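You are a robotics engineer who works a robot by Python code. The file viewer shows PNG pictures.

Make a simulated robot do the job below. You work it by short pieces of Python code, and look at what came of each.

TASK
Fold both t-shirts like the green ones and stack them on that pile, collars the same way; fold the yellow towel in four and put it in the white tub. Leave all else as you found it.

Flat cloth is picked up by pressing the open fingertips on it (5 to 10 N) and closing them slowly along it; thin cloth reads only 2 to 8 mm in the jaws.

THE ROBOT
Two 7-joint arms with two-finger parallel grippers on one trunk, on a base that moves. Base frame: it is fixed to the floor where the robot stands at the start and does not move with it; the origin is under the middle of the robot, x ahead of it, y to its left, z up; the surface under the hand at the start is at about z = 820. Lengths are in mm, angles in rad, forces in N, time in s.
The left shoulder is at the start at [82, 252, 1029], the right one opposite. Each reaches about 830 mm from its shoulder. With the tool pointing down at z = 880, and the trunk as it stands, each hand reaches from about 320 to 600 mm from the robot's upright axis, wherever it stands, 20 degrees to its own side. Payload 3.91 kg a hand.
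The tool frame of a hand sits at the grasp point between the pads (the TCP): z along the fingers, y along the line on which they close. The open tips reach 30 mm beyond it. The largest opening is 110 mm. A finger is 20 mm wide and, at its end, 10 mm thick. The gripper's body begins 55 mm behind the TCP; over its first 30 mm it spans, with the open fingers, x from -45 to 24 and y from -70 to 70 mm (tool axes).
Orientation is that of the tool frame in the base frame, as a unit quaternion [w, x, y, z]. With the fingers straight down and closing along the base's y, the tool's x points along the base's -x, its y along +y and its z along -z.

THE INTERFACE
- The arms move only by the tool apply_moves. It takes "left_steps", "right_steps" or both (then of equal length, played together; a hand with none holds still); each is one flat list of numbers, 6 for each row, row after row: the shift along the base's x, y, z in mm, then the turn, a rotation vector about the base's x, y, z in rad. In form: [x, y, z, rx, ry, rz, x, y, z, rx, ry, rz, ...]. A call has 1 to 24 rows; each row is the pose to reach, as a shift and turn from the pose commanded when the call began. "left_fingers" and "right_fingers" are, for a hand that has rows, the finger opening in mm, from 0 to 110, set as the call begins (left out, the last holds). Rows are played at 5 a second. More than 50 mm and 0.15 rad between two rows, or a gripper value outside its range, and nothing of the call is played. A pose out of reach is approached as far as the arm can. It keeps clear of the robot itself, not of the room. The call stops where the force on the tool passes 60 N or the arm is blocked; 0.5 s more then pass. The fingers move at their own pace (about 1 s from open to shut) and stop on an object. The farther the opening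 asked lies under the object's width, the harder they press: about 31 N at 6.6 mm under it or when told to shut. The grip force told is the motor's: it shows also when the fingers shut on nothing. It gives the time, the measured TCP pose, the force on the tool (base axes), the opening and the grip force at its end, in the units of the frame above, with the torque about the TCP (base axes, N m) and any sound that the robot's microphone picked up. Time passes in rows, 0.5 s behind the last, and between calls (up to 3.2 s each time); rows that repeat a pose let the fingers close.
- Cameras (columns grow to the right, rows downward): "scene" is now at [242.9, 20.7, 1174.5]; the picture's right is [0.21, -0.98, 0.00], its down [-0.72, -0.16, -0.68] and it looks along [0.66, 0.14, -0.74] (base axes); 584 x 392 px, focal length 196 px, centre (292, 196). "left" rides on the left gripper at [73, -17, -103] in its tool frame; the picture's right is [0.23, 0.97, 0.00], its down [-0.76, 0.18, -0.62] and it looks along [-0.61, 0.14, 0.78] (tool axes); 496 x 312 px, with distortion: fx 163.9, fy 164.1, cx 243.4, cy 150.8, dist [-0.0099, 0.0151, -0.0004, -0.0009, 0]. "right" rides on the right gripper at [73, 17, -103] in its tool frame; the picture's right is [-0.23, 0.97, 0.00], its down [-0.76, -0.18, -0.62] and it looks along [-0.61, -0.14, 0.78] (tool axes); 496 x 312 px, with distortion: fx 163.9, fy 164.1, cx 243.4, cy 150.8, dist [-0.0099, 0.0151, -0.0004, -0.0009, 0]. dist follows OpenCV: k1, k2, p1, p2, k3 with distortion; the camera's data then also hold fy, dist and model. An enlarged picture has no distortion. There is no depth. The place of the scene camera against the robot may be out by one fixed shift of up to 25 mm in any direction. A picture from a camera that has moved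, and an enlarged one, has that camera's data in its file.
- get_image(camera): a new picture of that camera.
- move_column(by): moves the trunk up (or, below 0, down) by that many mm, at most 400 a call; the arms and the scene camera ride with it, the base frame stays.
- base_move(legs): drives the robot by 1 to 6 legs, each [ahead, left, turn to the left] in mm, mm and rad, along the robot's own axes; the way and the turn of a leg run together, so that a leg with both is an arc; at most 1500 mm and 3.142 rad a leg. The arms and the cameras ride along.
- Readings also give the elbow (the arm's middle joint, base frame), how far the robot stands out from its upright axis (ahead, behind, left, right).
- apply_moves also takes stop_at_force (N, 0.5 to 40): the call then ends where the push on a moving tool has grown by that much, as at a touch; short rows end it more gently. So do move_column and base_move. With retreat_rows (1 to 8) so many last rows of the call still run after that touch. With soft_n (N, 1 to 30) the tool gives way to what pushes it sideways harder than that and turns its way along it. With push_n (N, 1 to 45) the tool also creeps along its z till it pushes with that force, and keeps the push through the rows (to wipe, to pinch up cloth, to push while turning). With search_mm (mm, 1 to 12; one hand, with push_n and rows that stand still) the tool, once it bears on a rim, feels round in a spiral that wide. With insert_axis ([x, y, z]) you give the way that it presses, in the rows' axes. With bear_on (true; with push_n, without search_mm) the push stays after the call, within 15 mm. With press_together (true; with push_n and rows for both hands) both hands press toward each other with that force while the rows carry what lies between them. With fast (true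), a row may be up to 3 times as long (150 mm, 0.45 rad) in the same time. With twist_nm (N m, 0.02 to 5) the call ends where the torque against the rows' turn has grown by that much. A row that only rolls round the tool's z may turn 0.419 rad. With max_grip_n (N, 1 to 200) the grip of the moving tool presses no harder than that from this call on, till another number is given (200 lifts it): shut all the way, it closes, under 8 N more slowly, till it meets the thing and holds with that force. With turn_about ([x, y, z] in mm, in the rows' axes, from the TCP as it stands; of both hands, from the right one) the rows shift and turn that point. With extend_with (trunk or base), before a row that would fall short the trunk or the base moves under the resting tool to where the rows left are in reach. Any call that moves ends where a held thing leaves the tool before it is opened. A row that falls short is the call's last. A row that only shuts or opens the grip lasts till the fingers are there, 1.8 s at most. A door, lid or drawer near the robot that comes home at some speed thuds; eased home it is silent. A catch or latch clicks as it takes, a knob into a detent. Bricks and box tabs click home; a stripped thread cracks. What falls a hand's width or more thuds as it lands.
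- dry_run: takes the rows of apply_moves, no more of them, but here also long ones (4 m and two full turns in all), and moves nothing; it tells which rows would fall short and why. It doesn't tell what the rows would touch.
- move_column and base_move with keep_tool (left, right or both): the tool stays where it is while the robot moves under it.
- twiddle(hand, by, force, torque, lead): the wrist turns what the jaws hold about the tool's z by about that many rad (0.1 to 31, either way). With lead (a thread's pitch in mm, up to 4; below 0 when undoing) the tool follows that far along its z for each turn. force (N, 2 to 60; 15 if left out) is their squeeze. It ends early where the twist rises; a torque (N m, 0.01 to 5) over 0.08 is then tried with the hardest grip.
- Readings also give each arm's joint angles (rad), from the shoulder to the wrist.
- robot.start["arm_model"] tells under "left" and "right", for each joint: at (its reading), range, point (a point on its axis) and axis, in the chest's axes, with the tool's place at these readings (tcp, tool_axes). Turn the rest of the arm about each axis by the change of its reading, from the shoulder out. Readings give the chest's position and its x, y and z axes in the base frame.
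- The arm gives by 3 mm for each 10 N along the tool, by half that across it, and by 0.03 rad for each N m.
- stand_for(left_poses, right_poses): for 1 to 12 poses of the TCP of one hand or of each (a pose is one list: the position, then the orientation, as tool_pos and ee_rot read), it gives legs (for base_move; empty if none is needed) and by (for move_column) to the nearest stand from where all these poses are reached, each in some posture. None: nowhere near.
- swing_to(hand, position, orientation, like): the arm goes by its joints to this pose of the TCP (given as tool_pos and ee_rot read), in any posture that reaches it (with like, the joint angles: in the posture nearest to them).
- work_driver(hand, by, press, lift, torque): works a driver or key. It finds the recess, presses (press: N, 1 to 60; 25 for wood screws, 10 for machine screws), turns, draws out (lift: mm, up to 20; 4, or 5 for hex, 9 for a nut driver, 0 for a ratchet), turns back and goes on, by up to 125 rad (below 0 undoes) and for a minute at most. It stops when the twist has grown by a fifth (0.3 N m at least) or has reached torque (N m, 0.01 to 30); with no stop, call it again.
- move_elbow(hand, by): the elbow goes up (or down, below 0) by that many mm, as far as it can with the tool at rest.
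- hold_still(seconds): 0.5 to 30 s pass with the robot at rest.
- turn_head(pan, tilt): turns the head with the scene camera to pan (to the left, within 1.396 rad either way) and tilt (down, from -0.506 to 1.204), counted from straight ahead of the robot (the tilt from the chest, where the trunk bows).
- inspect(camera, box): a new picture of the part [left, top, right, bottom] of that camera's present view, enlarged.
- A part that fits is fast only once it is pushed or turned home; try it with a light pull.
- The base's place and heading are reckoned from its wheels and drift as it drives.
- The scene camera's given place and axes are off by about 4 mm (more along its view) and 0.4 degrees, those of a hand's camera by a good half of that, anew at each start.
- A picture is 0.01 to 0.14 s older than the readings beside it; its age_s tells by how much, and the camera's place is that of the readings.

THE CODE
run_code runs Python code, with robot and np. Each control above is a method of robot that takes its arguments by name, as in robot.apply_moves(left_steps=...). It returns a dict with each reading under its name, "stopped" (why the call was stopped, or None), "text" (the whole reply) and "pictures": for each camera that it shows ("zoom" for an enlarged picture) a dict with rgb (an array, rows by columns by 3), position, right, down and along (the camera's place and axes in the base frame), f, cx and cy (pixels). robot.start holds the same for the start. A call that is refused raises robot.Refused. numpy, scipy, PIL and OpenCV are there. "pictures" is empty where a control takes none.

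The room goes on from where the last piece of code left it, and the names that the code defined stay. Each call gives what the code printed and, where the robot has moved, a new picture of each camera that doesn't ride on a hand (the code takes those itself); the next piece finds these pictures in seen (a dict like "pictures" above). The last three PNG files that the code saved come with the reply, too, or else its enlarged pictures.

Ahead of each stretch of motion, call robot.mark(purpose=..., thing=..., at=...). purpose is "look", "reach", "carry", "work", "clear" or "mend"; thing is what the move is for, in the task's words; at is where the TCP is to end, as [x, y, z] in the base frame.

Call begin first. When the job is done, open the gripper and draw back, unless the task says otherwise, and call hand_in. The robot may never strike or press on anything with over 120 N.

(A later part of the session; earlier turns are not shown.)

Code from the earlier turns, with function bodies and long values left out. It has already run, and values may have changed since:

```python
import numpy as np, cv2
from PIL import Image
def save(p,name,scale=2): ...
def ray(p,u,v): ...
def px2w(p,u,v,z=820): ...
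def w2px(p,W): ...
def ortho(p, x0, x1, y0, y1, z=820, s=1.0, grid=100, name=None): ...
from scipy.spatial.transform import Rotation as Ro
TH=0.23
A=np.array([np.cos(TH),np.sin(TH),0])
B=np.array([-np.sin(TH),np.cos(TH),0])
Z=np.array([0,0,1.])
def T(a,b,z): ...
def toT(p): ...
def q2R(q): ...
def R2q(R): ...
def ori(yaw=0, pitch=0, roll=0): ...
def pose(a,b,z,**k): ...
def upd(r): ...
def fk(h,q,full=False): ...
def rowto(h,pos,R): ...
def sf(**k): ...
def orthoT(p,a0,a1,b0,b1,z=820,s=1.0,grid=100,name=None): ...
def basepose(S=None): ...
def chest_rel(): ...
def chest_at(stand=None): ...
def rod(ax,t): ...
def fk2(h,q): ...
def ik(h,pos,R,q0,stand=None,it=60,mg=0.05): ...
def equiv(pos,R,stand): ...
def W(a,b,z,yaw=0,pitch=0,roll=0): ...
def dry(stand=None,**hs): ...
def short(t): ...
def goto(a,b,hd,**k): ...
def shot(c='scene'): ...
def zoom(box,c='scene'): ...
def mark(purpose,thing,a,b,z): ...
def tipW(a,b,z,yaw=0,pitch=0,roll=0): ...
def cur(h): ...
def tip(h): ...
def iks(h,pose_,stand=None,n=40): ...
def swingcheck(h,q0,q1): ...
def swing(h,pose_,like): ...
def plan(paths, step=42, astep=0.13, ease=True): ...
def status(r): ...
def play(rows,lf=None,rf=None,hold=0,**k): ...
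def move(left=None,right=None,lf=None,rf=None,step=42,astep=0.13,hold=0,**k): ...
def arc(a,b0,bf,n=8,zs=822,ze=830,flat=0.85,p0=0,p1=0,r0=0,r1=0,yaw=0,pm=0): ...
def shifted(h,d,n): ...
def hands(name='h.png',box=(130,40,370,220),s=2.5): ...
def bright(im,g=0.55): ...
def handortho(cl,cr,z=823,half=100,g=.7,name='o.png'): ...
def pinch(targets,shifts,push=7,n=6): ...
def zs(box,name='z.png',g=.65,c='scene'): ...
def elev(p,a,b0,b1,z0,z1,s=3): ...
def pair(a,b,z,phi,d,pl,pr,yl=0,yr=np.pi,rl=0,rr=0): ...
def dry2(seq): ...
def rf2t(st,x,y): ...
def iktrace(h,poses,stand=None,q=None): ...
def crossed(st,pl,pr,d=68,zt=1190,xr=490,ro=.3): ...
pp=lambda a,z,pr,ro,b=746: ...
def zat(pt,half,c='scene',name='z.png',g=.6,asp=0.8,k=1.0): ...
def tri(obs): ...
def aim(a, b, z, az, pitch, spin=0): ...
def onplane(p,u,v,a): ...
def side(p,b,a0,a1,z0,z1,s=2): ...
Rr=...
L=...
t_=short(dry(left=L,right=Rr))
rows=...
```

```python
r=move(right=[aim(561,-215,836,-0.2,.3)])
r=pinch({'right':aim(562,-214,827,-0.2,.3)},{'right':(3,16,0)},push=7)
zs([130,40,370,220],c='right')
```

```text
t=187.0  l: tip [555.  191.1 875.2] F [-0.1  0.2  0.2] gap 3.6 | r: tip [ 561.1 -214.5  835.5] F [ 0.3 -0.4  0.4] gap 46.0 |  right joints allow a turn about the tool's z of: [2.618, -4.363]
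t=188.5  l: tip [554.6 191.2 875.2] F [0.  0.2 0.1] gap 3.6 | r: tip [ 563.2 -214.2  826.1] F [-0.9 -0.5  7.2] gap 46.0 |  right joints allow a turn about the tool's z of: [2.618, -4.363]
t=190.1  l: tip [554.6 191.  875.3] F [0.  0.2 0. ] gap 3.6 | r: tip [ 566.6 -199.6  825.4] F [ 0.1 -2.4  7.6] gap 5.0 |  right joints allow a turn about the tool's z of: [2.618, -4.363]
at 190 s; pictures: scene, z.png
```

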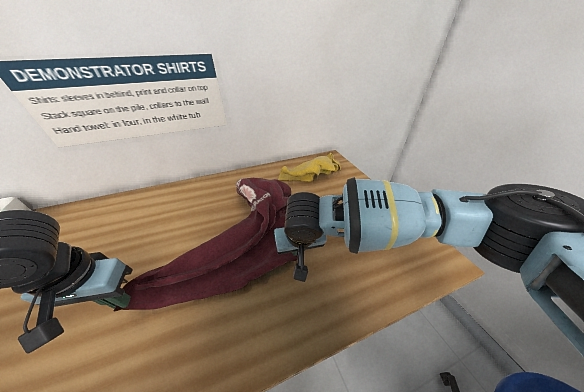

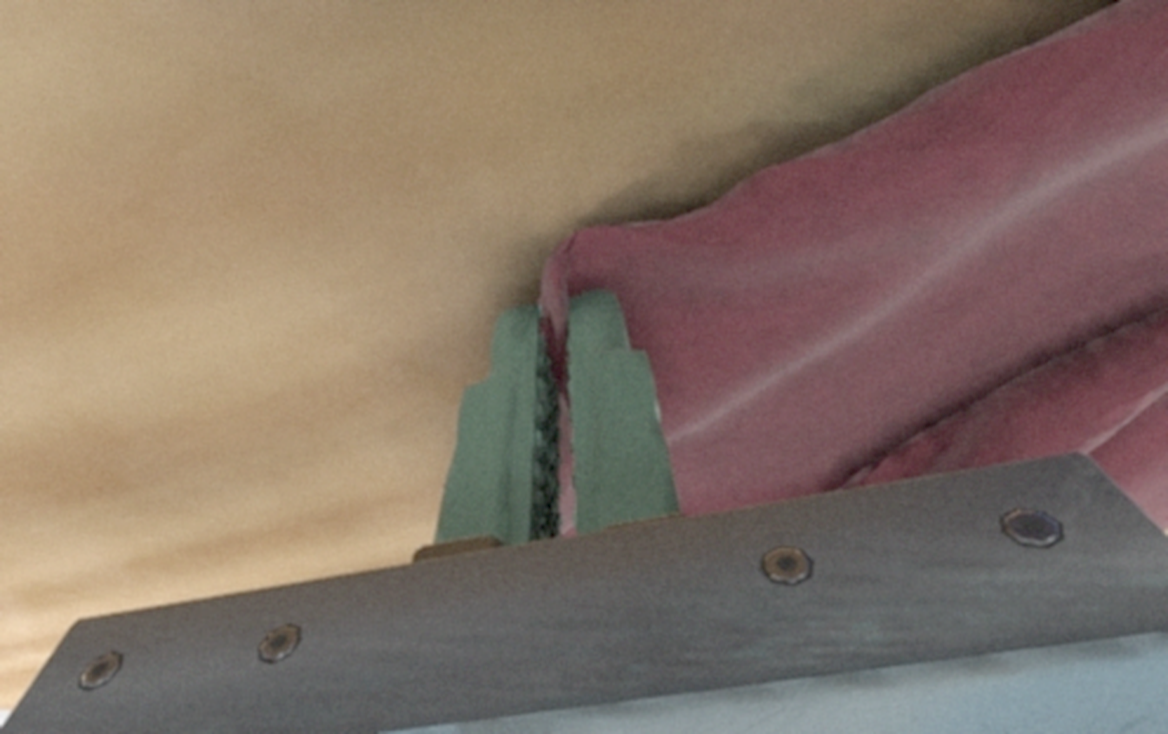

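```python
def stand():
    o,h=basepose(); return (*toT(o)[:2],h-TH)
def RF(x,y,z,az=0,pitch=0,st=None):
    st=st or stand(); return aim(*rf2t(st,x,y),z,az+st[2],pitch)
L=[RF(430,310,960,0.1,.25),RF(520,240,1200,0,.85),RF(590,205,1420,-.1,1.25),RF(600,205,1550,-.1,1.45)]
Rr=[RF(530,-50,940,0.15,.4),RF(560,-140,1200,0.1,.85),RF(590,-195,1420,.1,1.25),RF(600,-200,1550,.1,1.45)]
t_=short(dry(left=L,right=Rr)); print(t_)
mark('work','red t-shirt',*toT(L[-1][0]))
if t_=='ok':
    r=move(left=L,right=Rr,step=44)
    upd(robot.turn_head(pan=0.0,tilt=0.3))
    p=shot(); Image.fromarray(bright(cv2.resize(p['rgb'],None,fx=2,fy=2,interpolation=cv2.INTER_CUBIC),.65)).save('s.png'); hands(box=(60,0,430,230))
```

```text
ok
t=194.4  l: tip [ 708.4  -22.6 1549.9] F [-1.   0.9 -1.2] gap 3.6 | r: tip [ 560.5 -398.  1547.5] F [-0.  -0.1  0.1] gap 5.0 |  left joints allow a turn about the tool's z of: [3.665, -3.142] right joints allow a turn about the tool's z of: [3.142, -3.665]
at 197 s; pictures: scene, s.png, h.png
```

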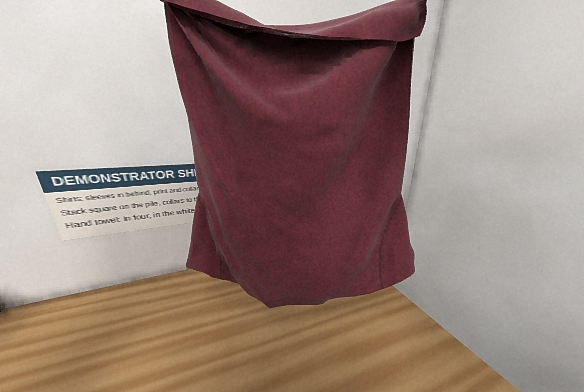

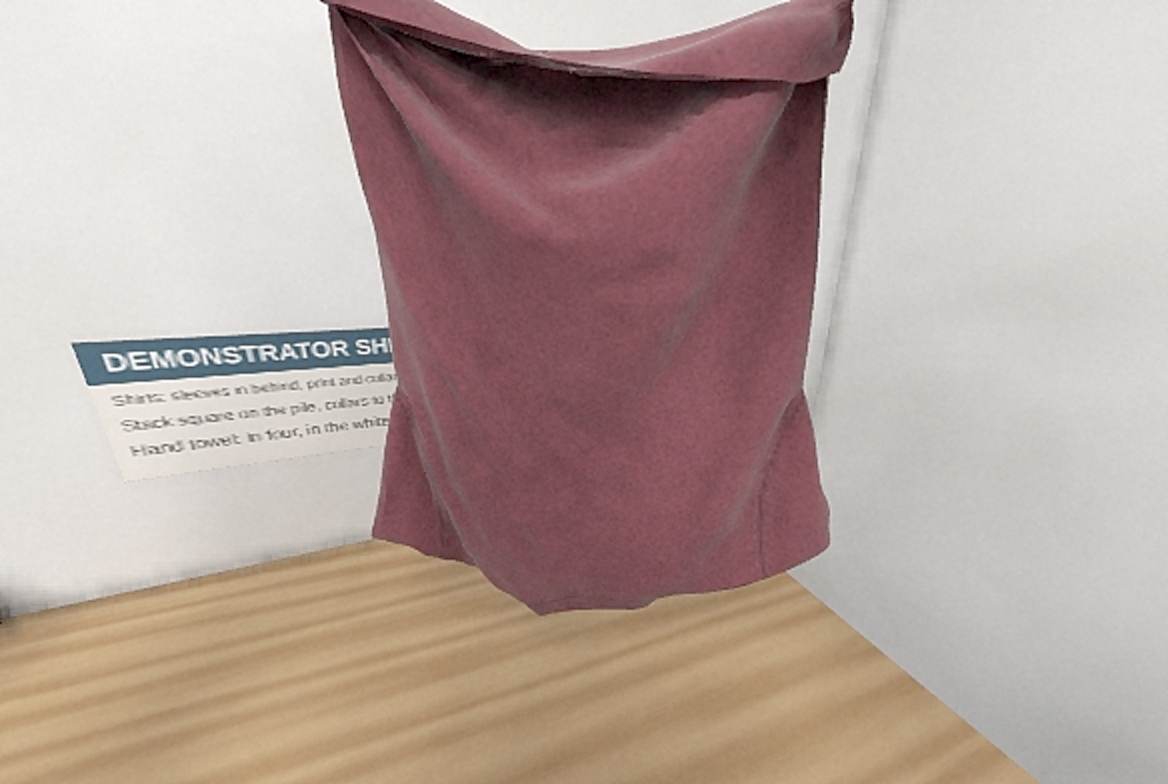

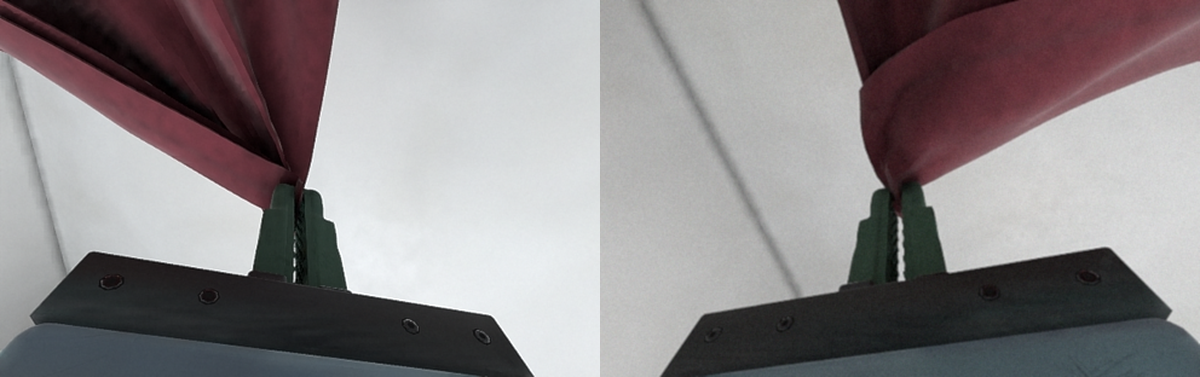

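```python
def hang(p,x,y0,y1,z0,z1,s=1.1,g=.6):
    st=stand(); f=Ro.from_rotvec(Z*st[2]).apply(A); l=Ro.from_rotvec(Z*st[2]).apply(B); o=T(st[0],st[1],0)
    ys=np.arange(y1,y0,-1/s); zs_=np.arange(z1,z0,-1/s); Zz,Yy=np.meshgrid(zs_,ys,indexing='ij')
    u,v=w2px(p,o+x*f+Yy[...,None]*l+Zz[...,None]*Z)
    im=np.ascontiguousarray(bright(cv2.remap(p['rgb'].astype(np.uint8),u.astype(np.float32),v.astype(np.float32),cv2.INTER_CUBIC),g))
    for z in range(int(np.ceil(z0/100))*100,z1,100): cv2.line(im,(0,int((z1-z)*s)),(im.shape[1],int((z1-z)*s)),(0,160,255),1); cv2.putText(im,str(z),(2,int((z1-z)*s)-2),0,.4,(0,0,255),1)
    for y in range(int(np.ceil(y0/100))*100,y1,100): cv2.putText(im,str(y),(int((y1-y)*s)+2,12),0,.4,(0,0,255),1); cv2.line(im,(int((y1-y)*s),0),(int((y1-y)*s),im.shape[0]),(0,160,255),1)
    return im
p=shot(); Image.fromarray(hang(p,605,-450,450,800,1600)).save('e.png')
zA=zs([170,170,430,320],g=.55)
```

```text
at 197 s; pictures: e.png, z.png
```

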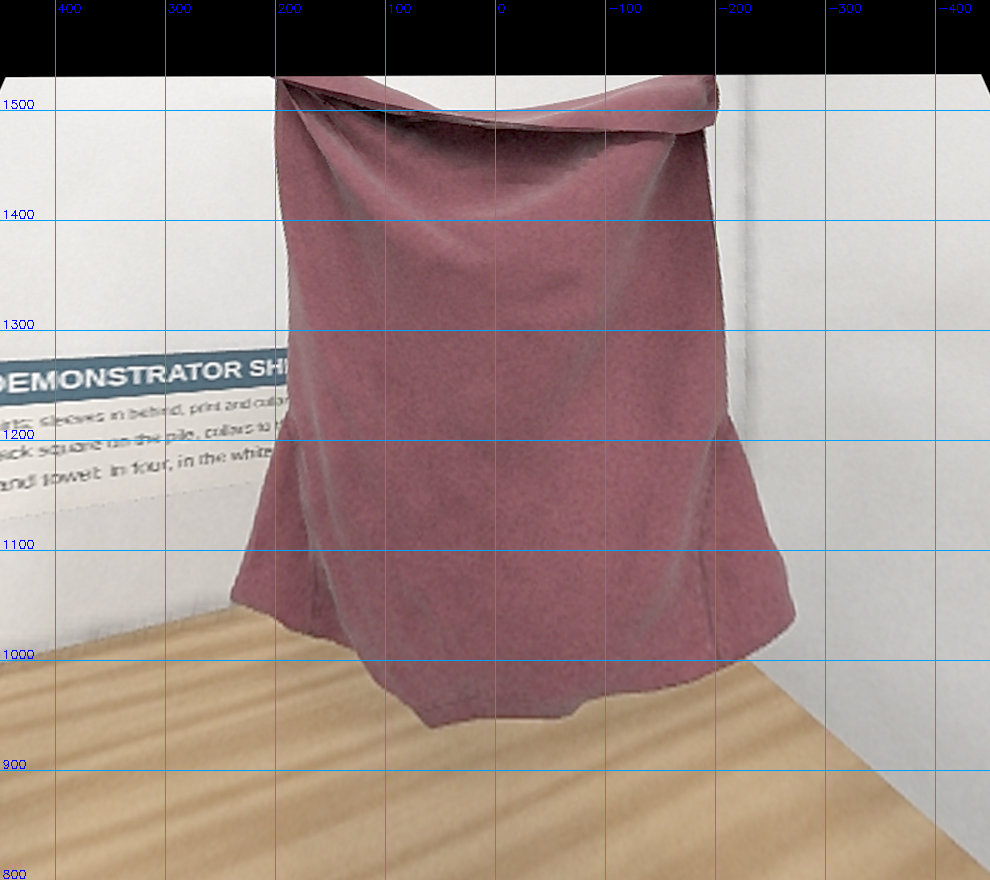

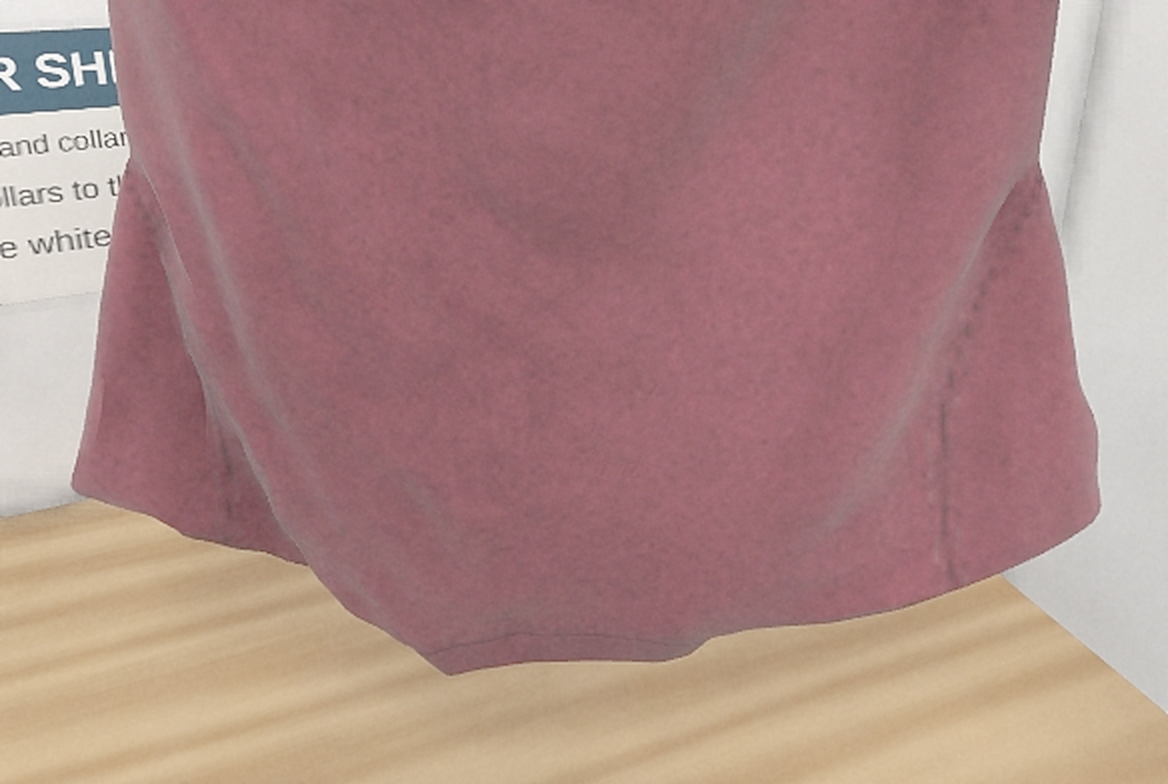

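```python
mark('work','red t-shirt',270,350,1200)
r=goto(-130,140,0.0); status(r)
st=stand()
def both(aL,aR,z,pit,d=211,b=140,az=0.08,zR=None): return aim(aL,b+d,z,-az,pit),aim(aR,b-d,zR or z,az,pit)
seq=[both(360,360,1545,1.35),both(300,300,1440,1.1,d=212),both(290,290,1300,.7,d=213,zR=1280),both(295,295,1170,.3,d=213,zR=1135)]
seq2=[both(420,400,1080,.35,zR=1060,d=211),both(540,510,980,.42,d=211),both(640,600,900,.5,d=211)]
print(short(dry(left=[x[0] for x in seq+seq2],right=[x[1] for x in seq+seq2])))
p=shot(); Image.fromarray(bright(cv2.resize(p['rgb'],None,fx=2,fy=2,interpolation=cv2.INTER_CUBIC),.65)).save('s.png')
```

```text
stand [-123.4  141.5] -0.01 None
t=199.1  l: tip [ 476.9  343.6 1549.9] F [-1.4  0.7 -0.9] gap 3.6 | r: tip [ 474.6  -60.5 1547.9] F [-0.1  0.1  0. ] gap 5.0 |  
ok
at 199 s; pictures: scene, s.png
```

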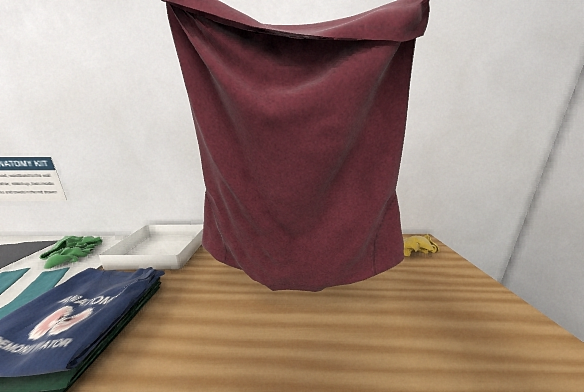

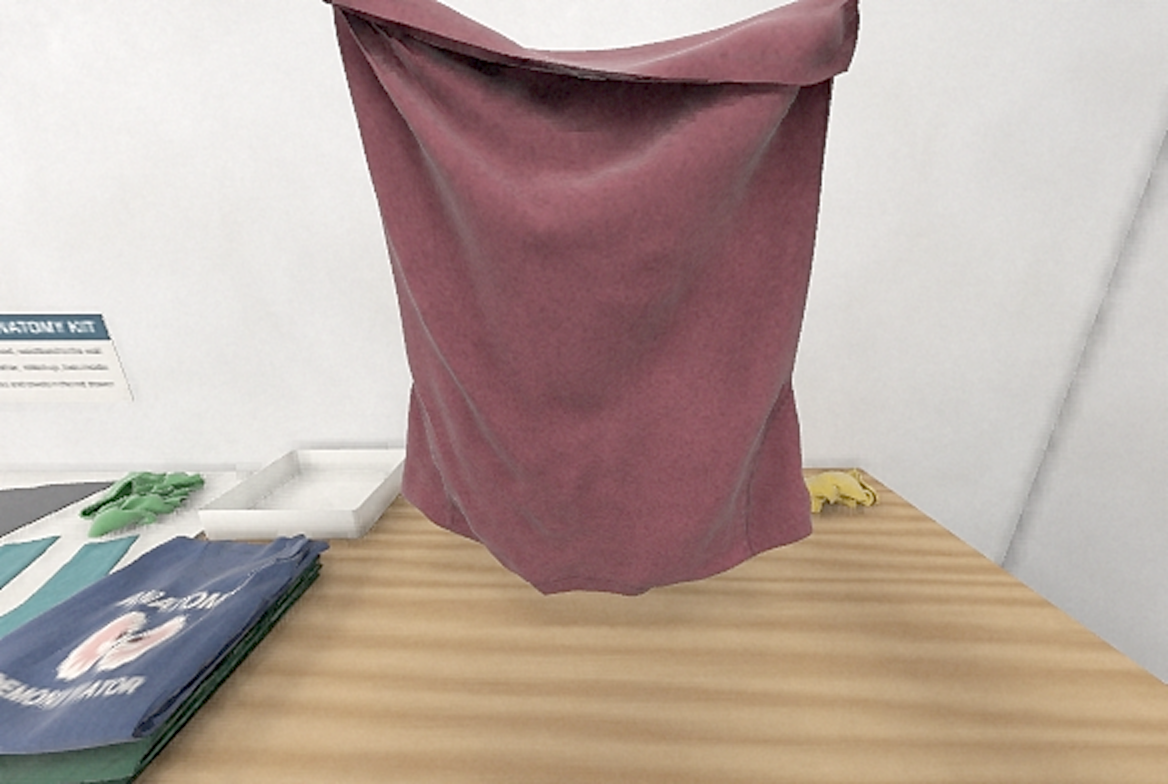

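```python
r=move(left=[x[0] for x in seq],right=[x[1] for x in seq],step=36)
upd(robot.turn_head(pan=0.0,tilt=0.85))
p=shot(); Image.fromarray(bright(cv2.resize(p['rgb'],None,fx=2,fy=2,interpolation=cv2.INTER_CUBIC),.65)).save('s.png'); hands(box=(0,0,496,260))
```

```text
t=206.6  l: tip [ 295.   351.7 1170. ] F [-0.5 -0.2 -0.1] gap 3.6 | r: tip [ 295.1  -73.4 1133.5] F [ 0.7  0.4 -0.1] gap 5.0 |  left joints allow a turn about the tool's z of: [4.189, -1.92] right joints allow a turn about the tool's z of: [1.745, -4.189]
at 209 s; pictures: scene, s.png, h.png
```

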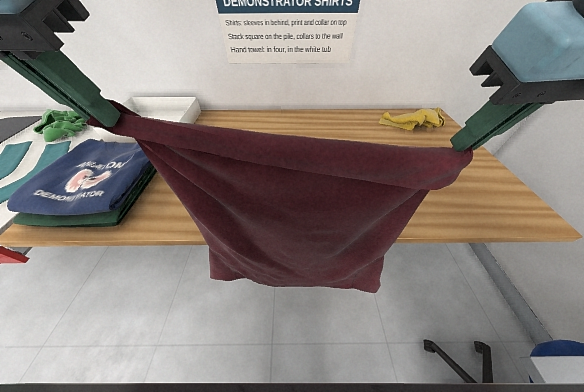

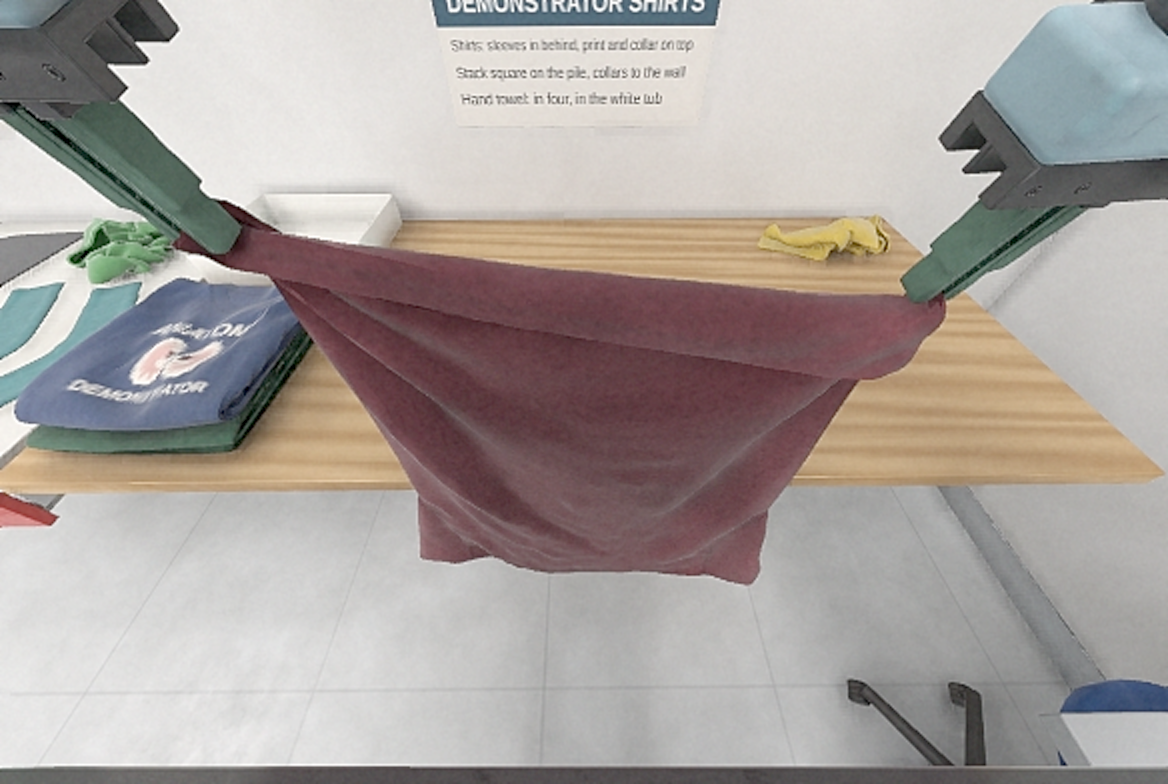

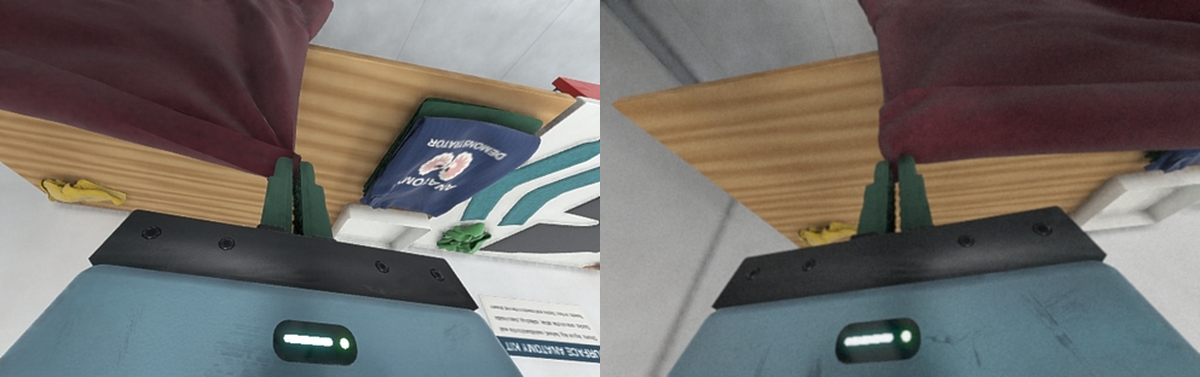

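```python
mark('work','red t-shirt',1000,350,880)
seq2=[both(420,395,1085,.35,zR=1065,d=212),both(540,505,980,.42,d=212),both(640,600,900,.5,d=212)]
r=move(left=[x[0] for x in seq2],right=[x[1] for x in seq2],step=32)
p=shot(); Image.fromarray(bright(cv2.resize(p['rgb'],None,fx=2,fy=2,interpolation=cv2.INTER_CUBIC),.65)).save('s.png')
```

```text
t=212.3  l: tip [640.4 352.4 899.6] F [-1.2 -0.1 -0.2] gap 3.6 | r: tip [599.9 -72.1 900.4] F [-0.8  0.7  0. ] gap 5.0 |  left joints allow a turn about the tool's z of: [3.491, -2.443] right joints allow a turn about the tool's z of: [2.443, -3.665]
at 213 s; pictures: scene, s.png
```

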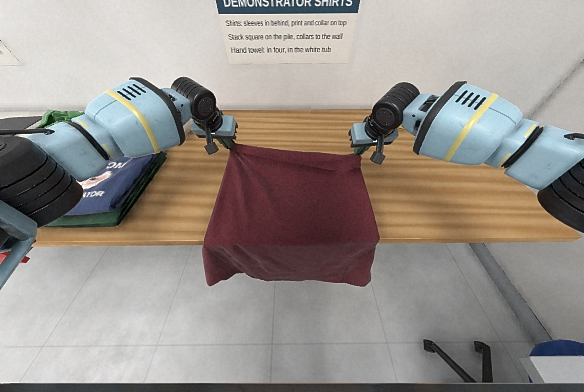

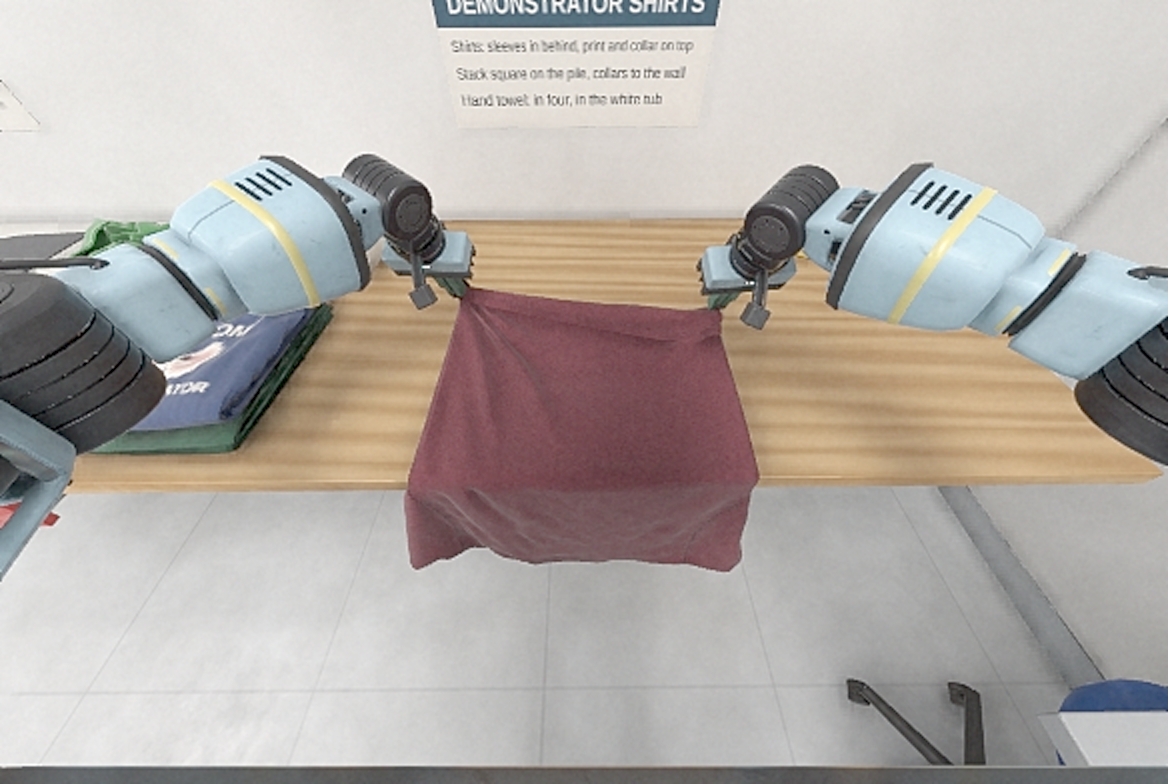

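```python
r=goto(215,140,0.0); status(r)
p=shot(); save(p,'s.png'); im=orthoT(p,280,1100,-350,620,z=824,s=1.1); Image.fromarray(bright(im,.65)).save('o.png')
```

```text
stand [215.9 138.5] -0.001 None
t=217.7  l: tip [978.2 355.9 900.2] F [-0.7  0.1  0.1] gap 3.6 | r: tip [940.6 -69.2 900.4] F [ 0.2  0.1 -0.1] gap 5.0 |
at 218 s; pictures: scene, s.png, o.png
```

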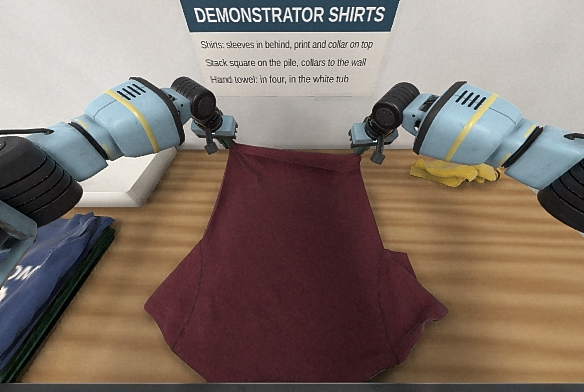

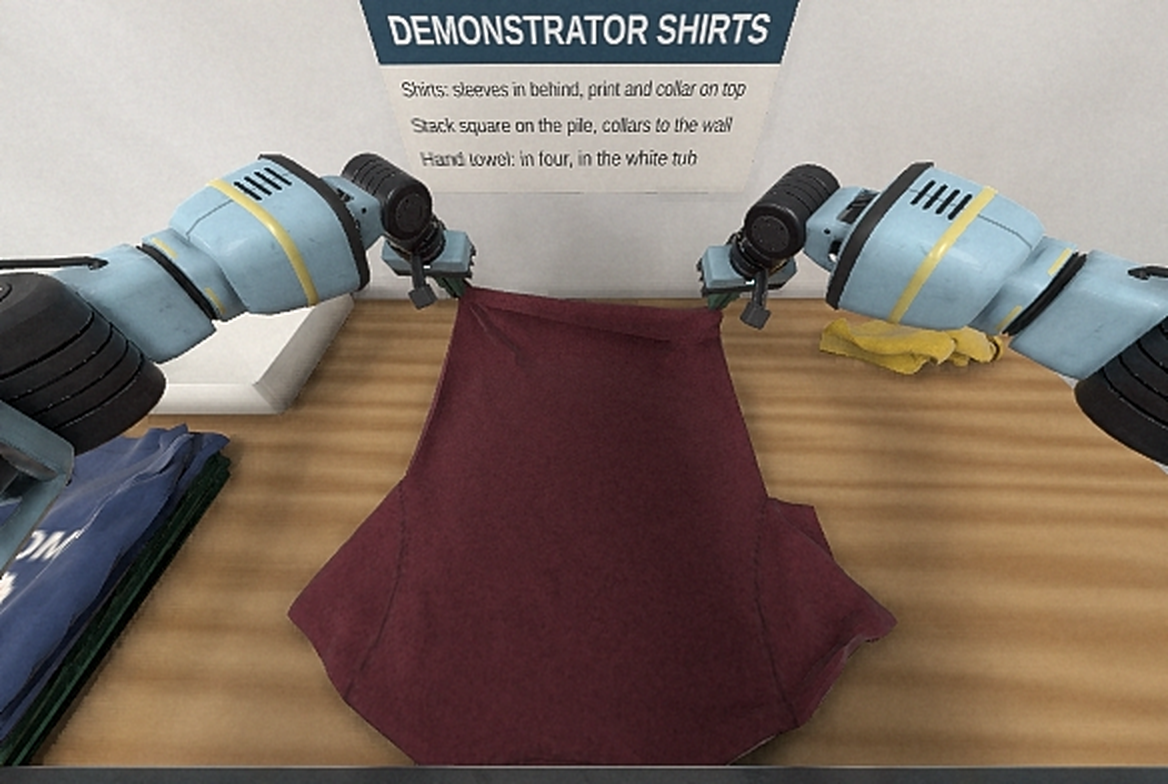

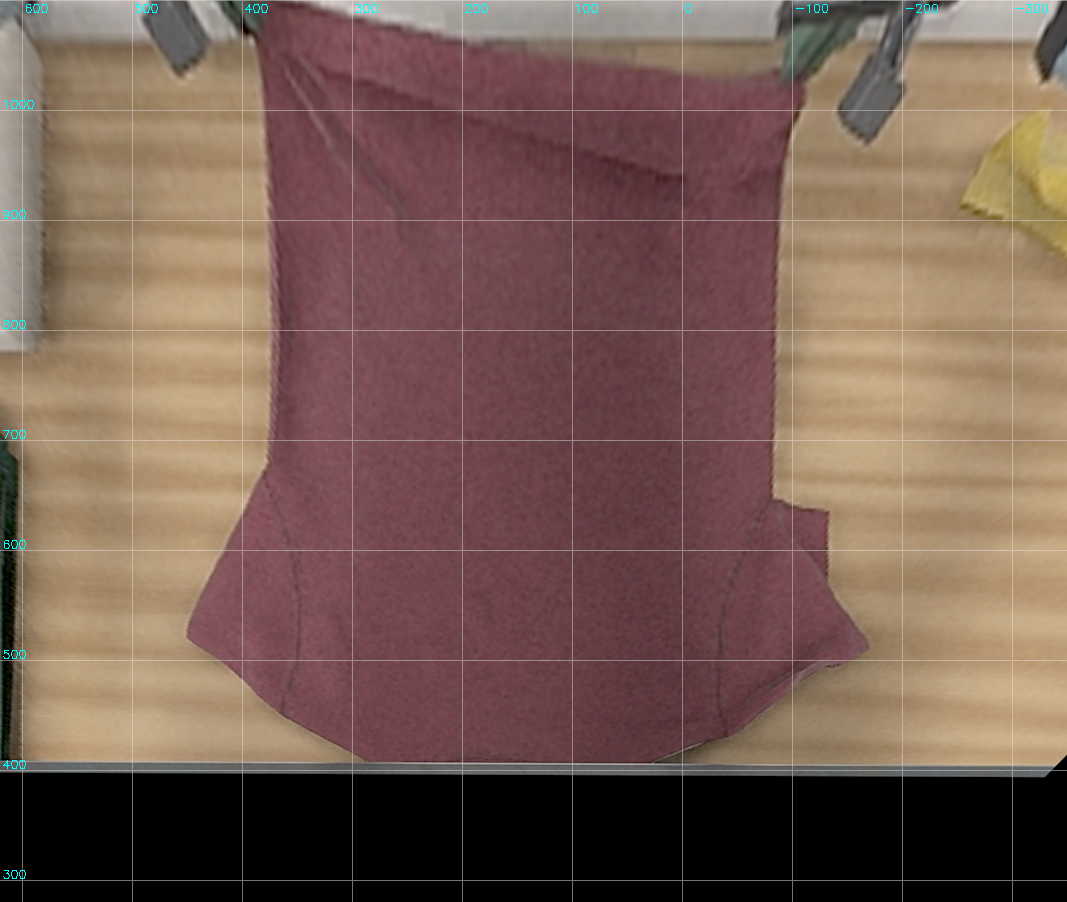

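```python
r=move(left=[aim(984,357,868,-.08,.55),aim(988,358,838,-.08,.58)],right=[aim(962,-68,868,.08,.55),aim(974,-68,840,.08,.58)],step=20)
mark('clear','red t-shirt',900,420,960)
rows=plan({'left':[aim(990,366,850,-.08,.58),aim(975,400,900,-.08,.58),aim(900,440,960,-.08,.5)],'right':[aim(977,-76,852,.08,.58),aim(965,-110,900,.08,.58),aim(900,-150,960,.08,.5)]})
for k in rows: rows[k]=[cur(k)]*2+rows[k]
r=play(rows,lf=36,rf=36)
z=zs([190,130,400,270],g=.5); im=orthoT(z,700,1100,-150,450,z=824,s=1.9,grid=50); Image.fromarray(bright(im,.55)).save('o.png')
```

```text
t=219.5  l: tip [987.7 358.1 838.2] F [-0.5  0.5  0.4] gap 3.6 | r: tip [974.6 -68.4 839.7] F [-0.2  0.1  0.7] gap 5.0 |  left joints allow a turn about the tool's z of: [3.665, -3.316] right joints allow a turn about the tool's z of: [2.443, -3.665]
t=221.9  l: tip [900.4 439.2 959.1] F [-0.7  0.5  0.4] gap 35.6 | r: tip [ 899.2 -150.1  960.1] F [ 0.4 -0.4  0.4] gap 36.0 |  left joints allow a turn about the tool's z of: [3.665, -2.443] right joints allow a turn about the tool's z of: [2.443, -3.665]
at 222 s; pictures: scene, z.png, o.png
```

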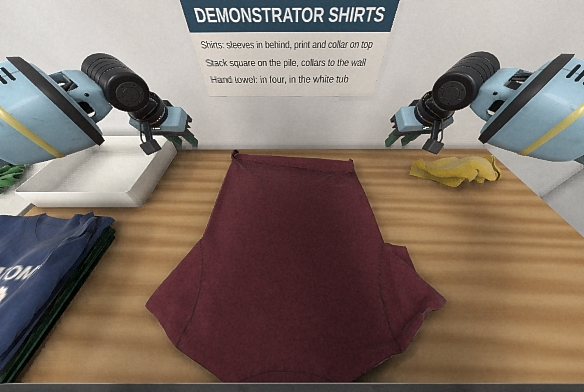

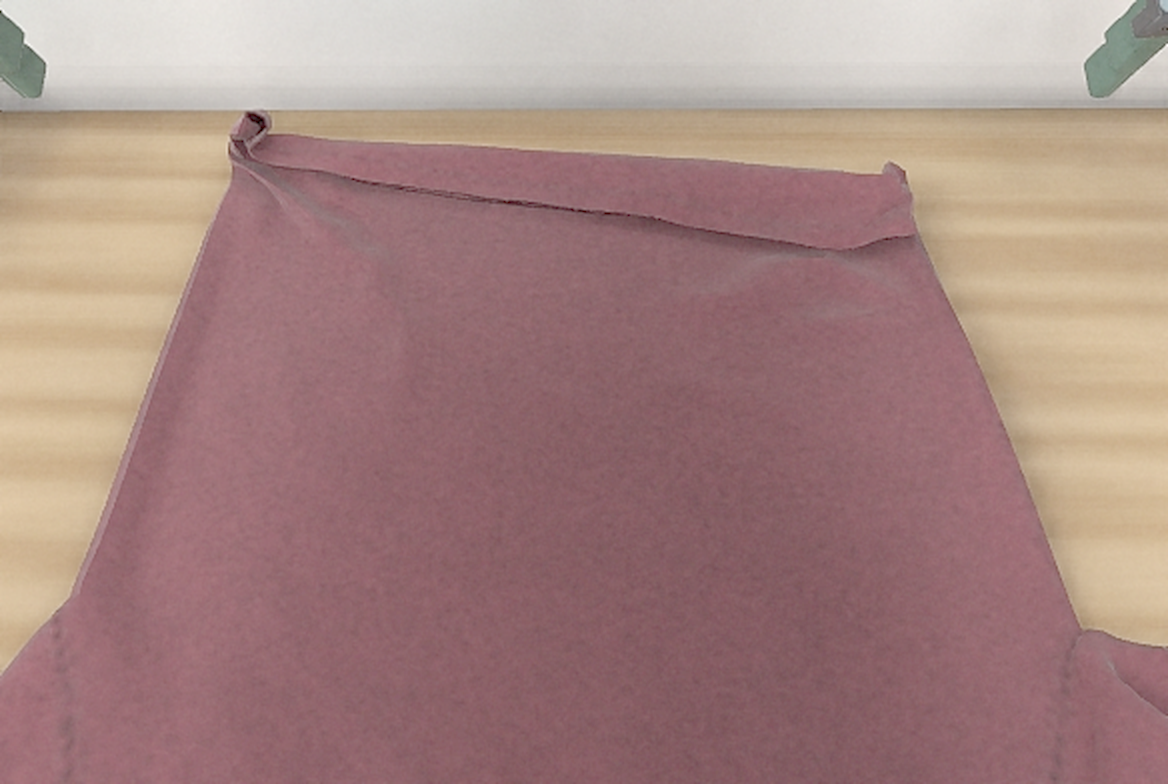

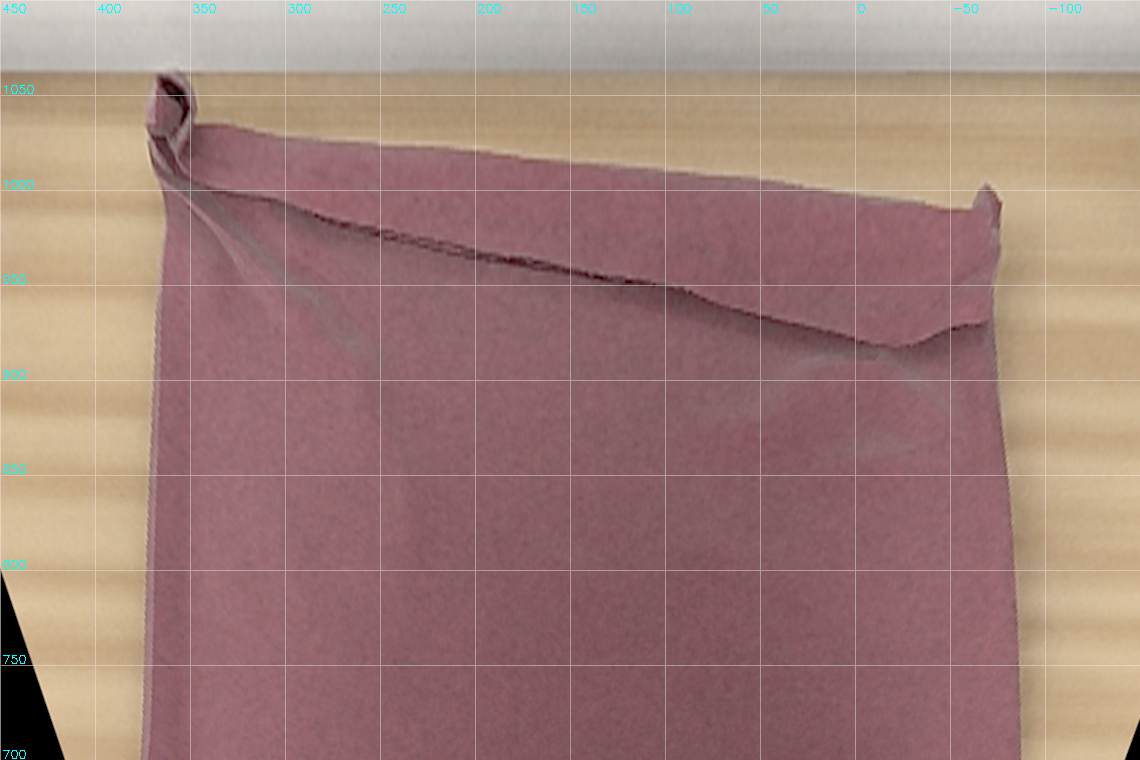

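```python
mark('mend','red t-shirt',985,275,860)
L=[aim(950,330,915,0,.55),aim(990,275,852,0,.6)]; Rr=[aim(915,-60,915,0,.5),aim(934,-8,852,0,.52)]
print(short(dry(left=L+[aim(996,275,828,0,.6),aim(1040,275,858,0,.76)],right=Rr+[aim(938,-8,828,0,.52),aim(1038,-8,868,0,.76)])))
r=move(left=L,right=Rr,lf=34,rf=38)
handortho((1000,275),(980,-8),z=826,half=100,g=.55)
```

```text
ok
t=224.0  l: tip [989.8 275.6 852.7] F [-0.4  0.5  0.3] gap 35.6 | r: tip [934.7  -7.3 851.9] F [ 0.4 -0.2  0.5] gap 39.0 |  left joints allow a turn about the tool's z of: [3.84, -2.269] right joints allow a turn about the tool's z of: [2.967, -4.014]
at 224 s; pictures: scene, o.png
```

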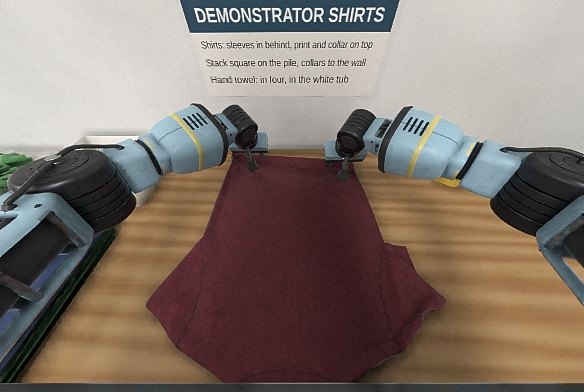

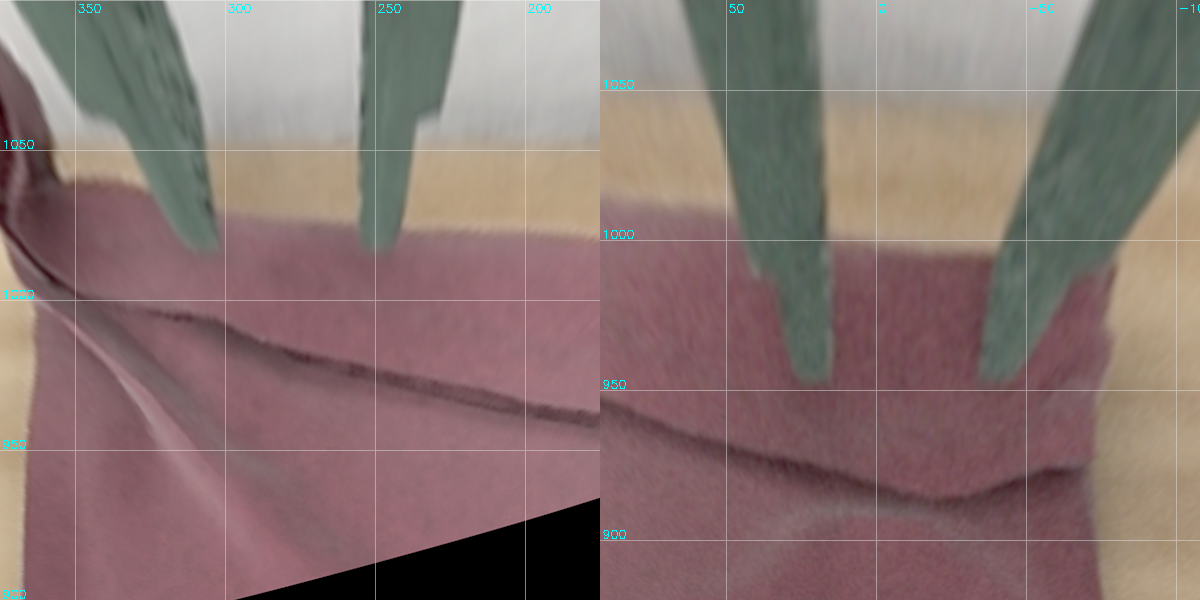

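```python
r=pinch({'left':aim(993,275,831,0,.6),'right':aim(934,-8,830,0,.52)},{'left':(0,0,0),'right':(0,0,0)},push=5)
r=move(left=[aim(1002,275,848,0,.66),aim(1016,275,860,0,.72)],right=[aim(950,-8,862,0,.6),aim(985,-8,882,0,.7)],step=20)
hands()
```

```text
t=226.2  l: tip [995.4 275.5 827.6] F [-1.3  0.7  3.7] gap 32.4 | r: tip [936.6  -7.9 826.7] F [-0.4  0.1  4.4] gap 39.0 |  left joints allow a turn about the tool's z of: [3.84, -2.967] right joints allow a turn about the tool's z of: [2.967, -4.014]
t=232.6  l: tip [997.  274.  827.3] F [-1.9 -0.3  4.7] gap 3.2 | r: tip [937.   -7.6 826.6] F [-0.3  0.7  5.4] gap 4.0 |  left joints allow a turn about the tool's z of: [3.84, -2.443] right joints allow a turn about the tool's z of: [2.967, -4.014]
t=234.2  l: tip [1016.8  275.8  857.2] F [-0.9 -0.3  0.4] gap 2.0 | r: tip [986.   -8.5 879.1] F [0.1 0.8 0.2] gap 3.8 |  left joints allow a turn about the tool's z of: [4.014, -2.967] right joints allow a turn about the tool's z of: [2.967, -4.189]
at 235 s; pictures: scene, h.png
```

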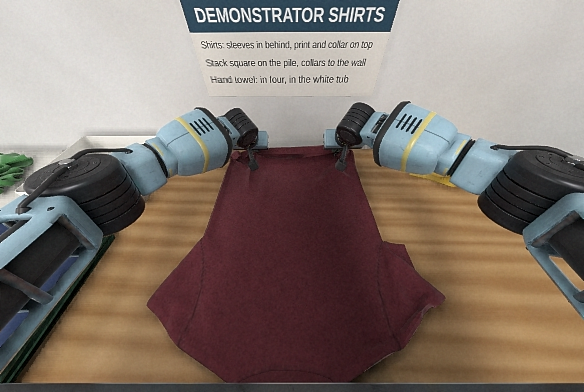

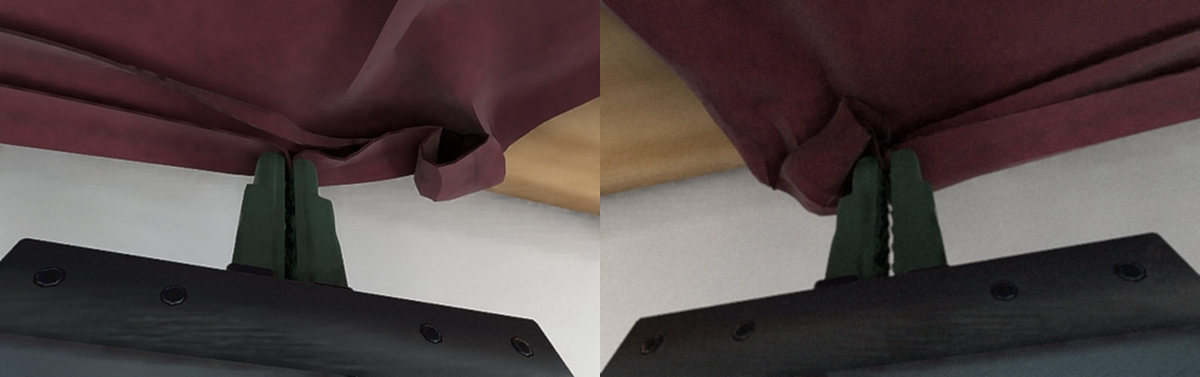

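```python
r=move(left=[aim(1032,275,855,0,.78),aim(1041,275,843,0,.82)],right=[aim(1020,-8,870,0,.78),aim(1040,-8,846,0,.82)],step=16)
mark('clear','red t-shirt',900,400,960)
rows=plan({'left':[aim(1041,276,856,0,.82),aim(1030,285,900,0,.8),aim(900,400,960,0,.55)],'right':[aim(1041,-9,860,0,.82),aim(1030,-18,905,0,.8),aim(900,-110,960,0,.55)]})
for k in rows: rows[k]=[cur(k)]*2+rows[k]
r=play(rows,lf=30,rf=30)
z=zs([190,130,400,270],g=.5); im=orthoT(z,700,1100,-150,450,z=824,s=1.9,grid=50); Image.fromarray(bright(im,.55)).save('o.png')
```

```text
t=236.0  l: tip [1040.5  275.4  843. ] F [-0.7  0.4  0.4] gap 2.0 | r: tip [1039.    -8.   845.5] F [-0.4  0.5  0.3] gap 3.8 |  left joints allow a turn about the tool's z of: [4.014, -2.967] right joints allow a turn about the tool's z of: [2.967, -4.014]
t=238.9  l: tip [900.5 399.5 959.9] F [-0.4  0.2  0.5] gap 30.0 | r: tip [ 900.8 -110.5  959.6] F [ 0.5 -0.2  0.4] gap 29.8 |  left joints allow a turn about the tool's z of: [3.84, -2.269] right joints allow a turn about the tool's z of: [2.269, -3.84]
at 239 s; pictures: scene, z.png, o.png
```

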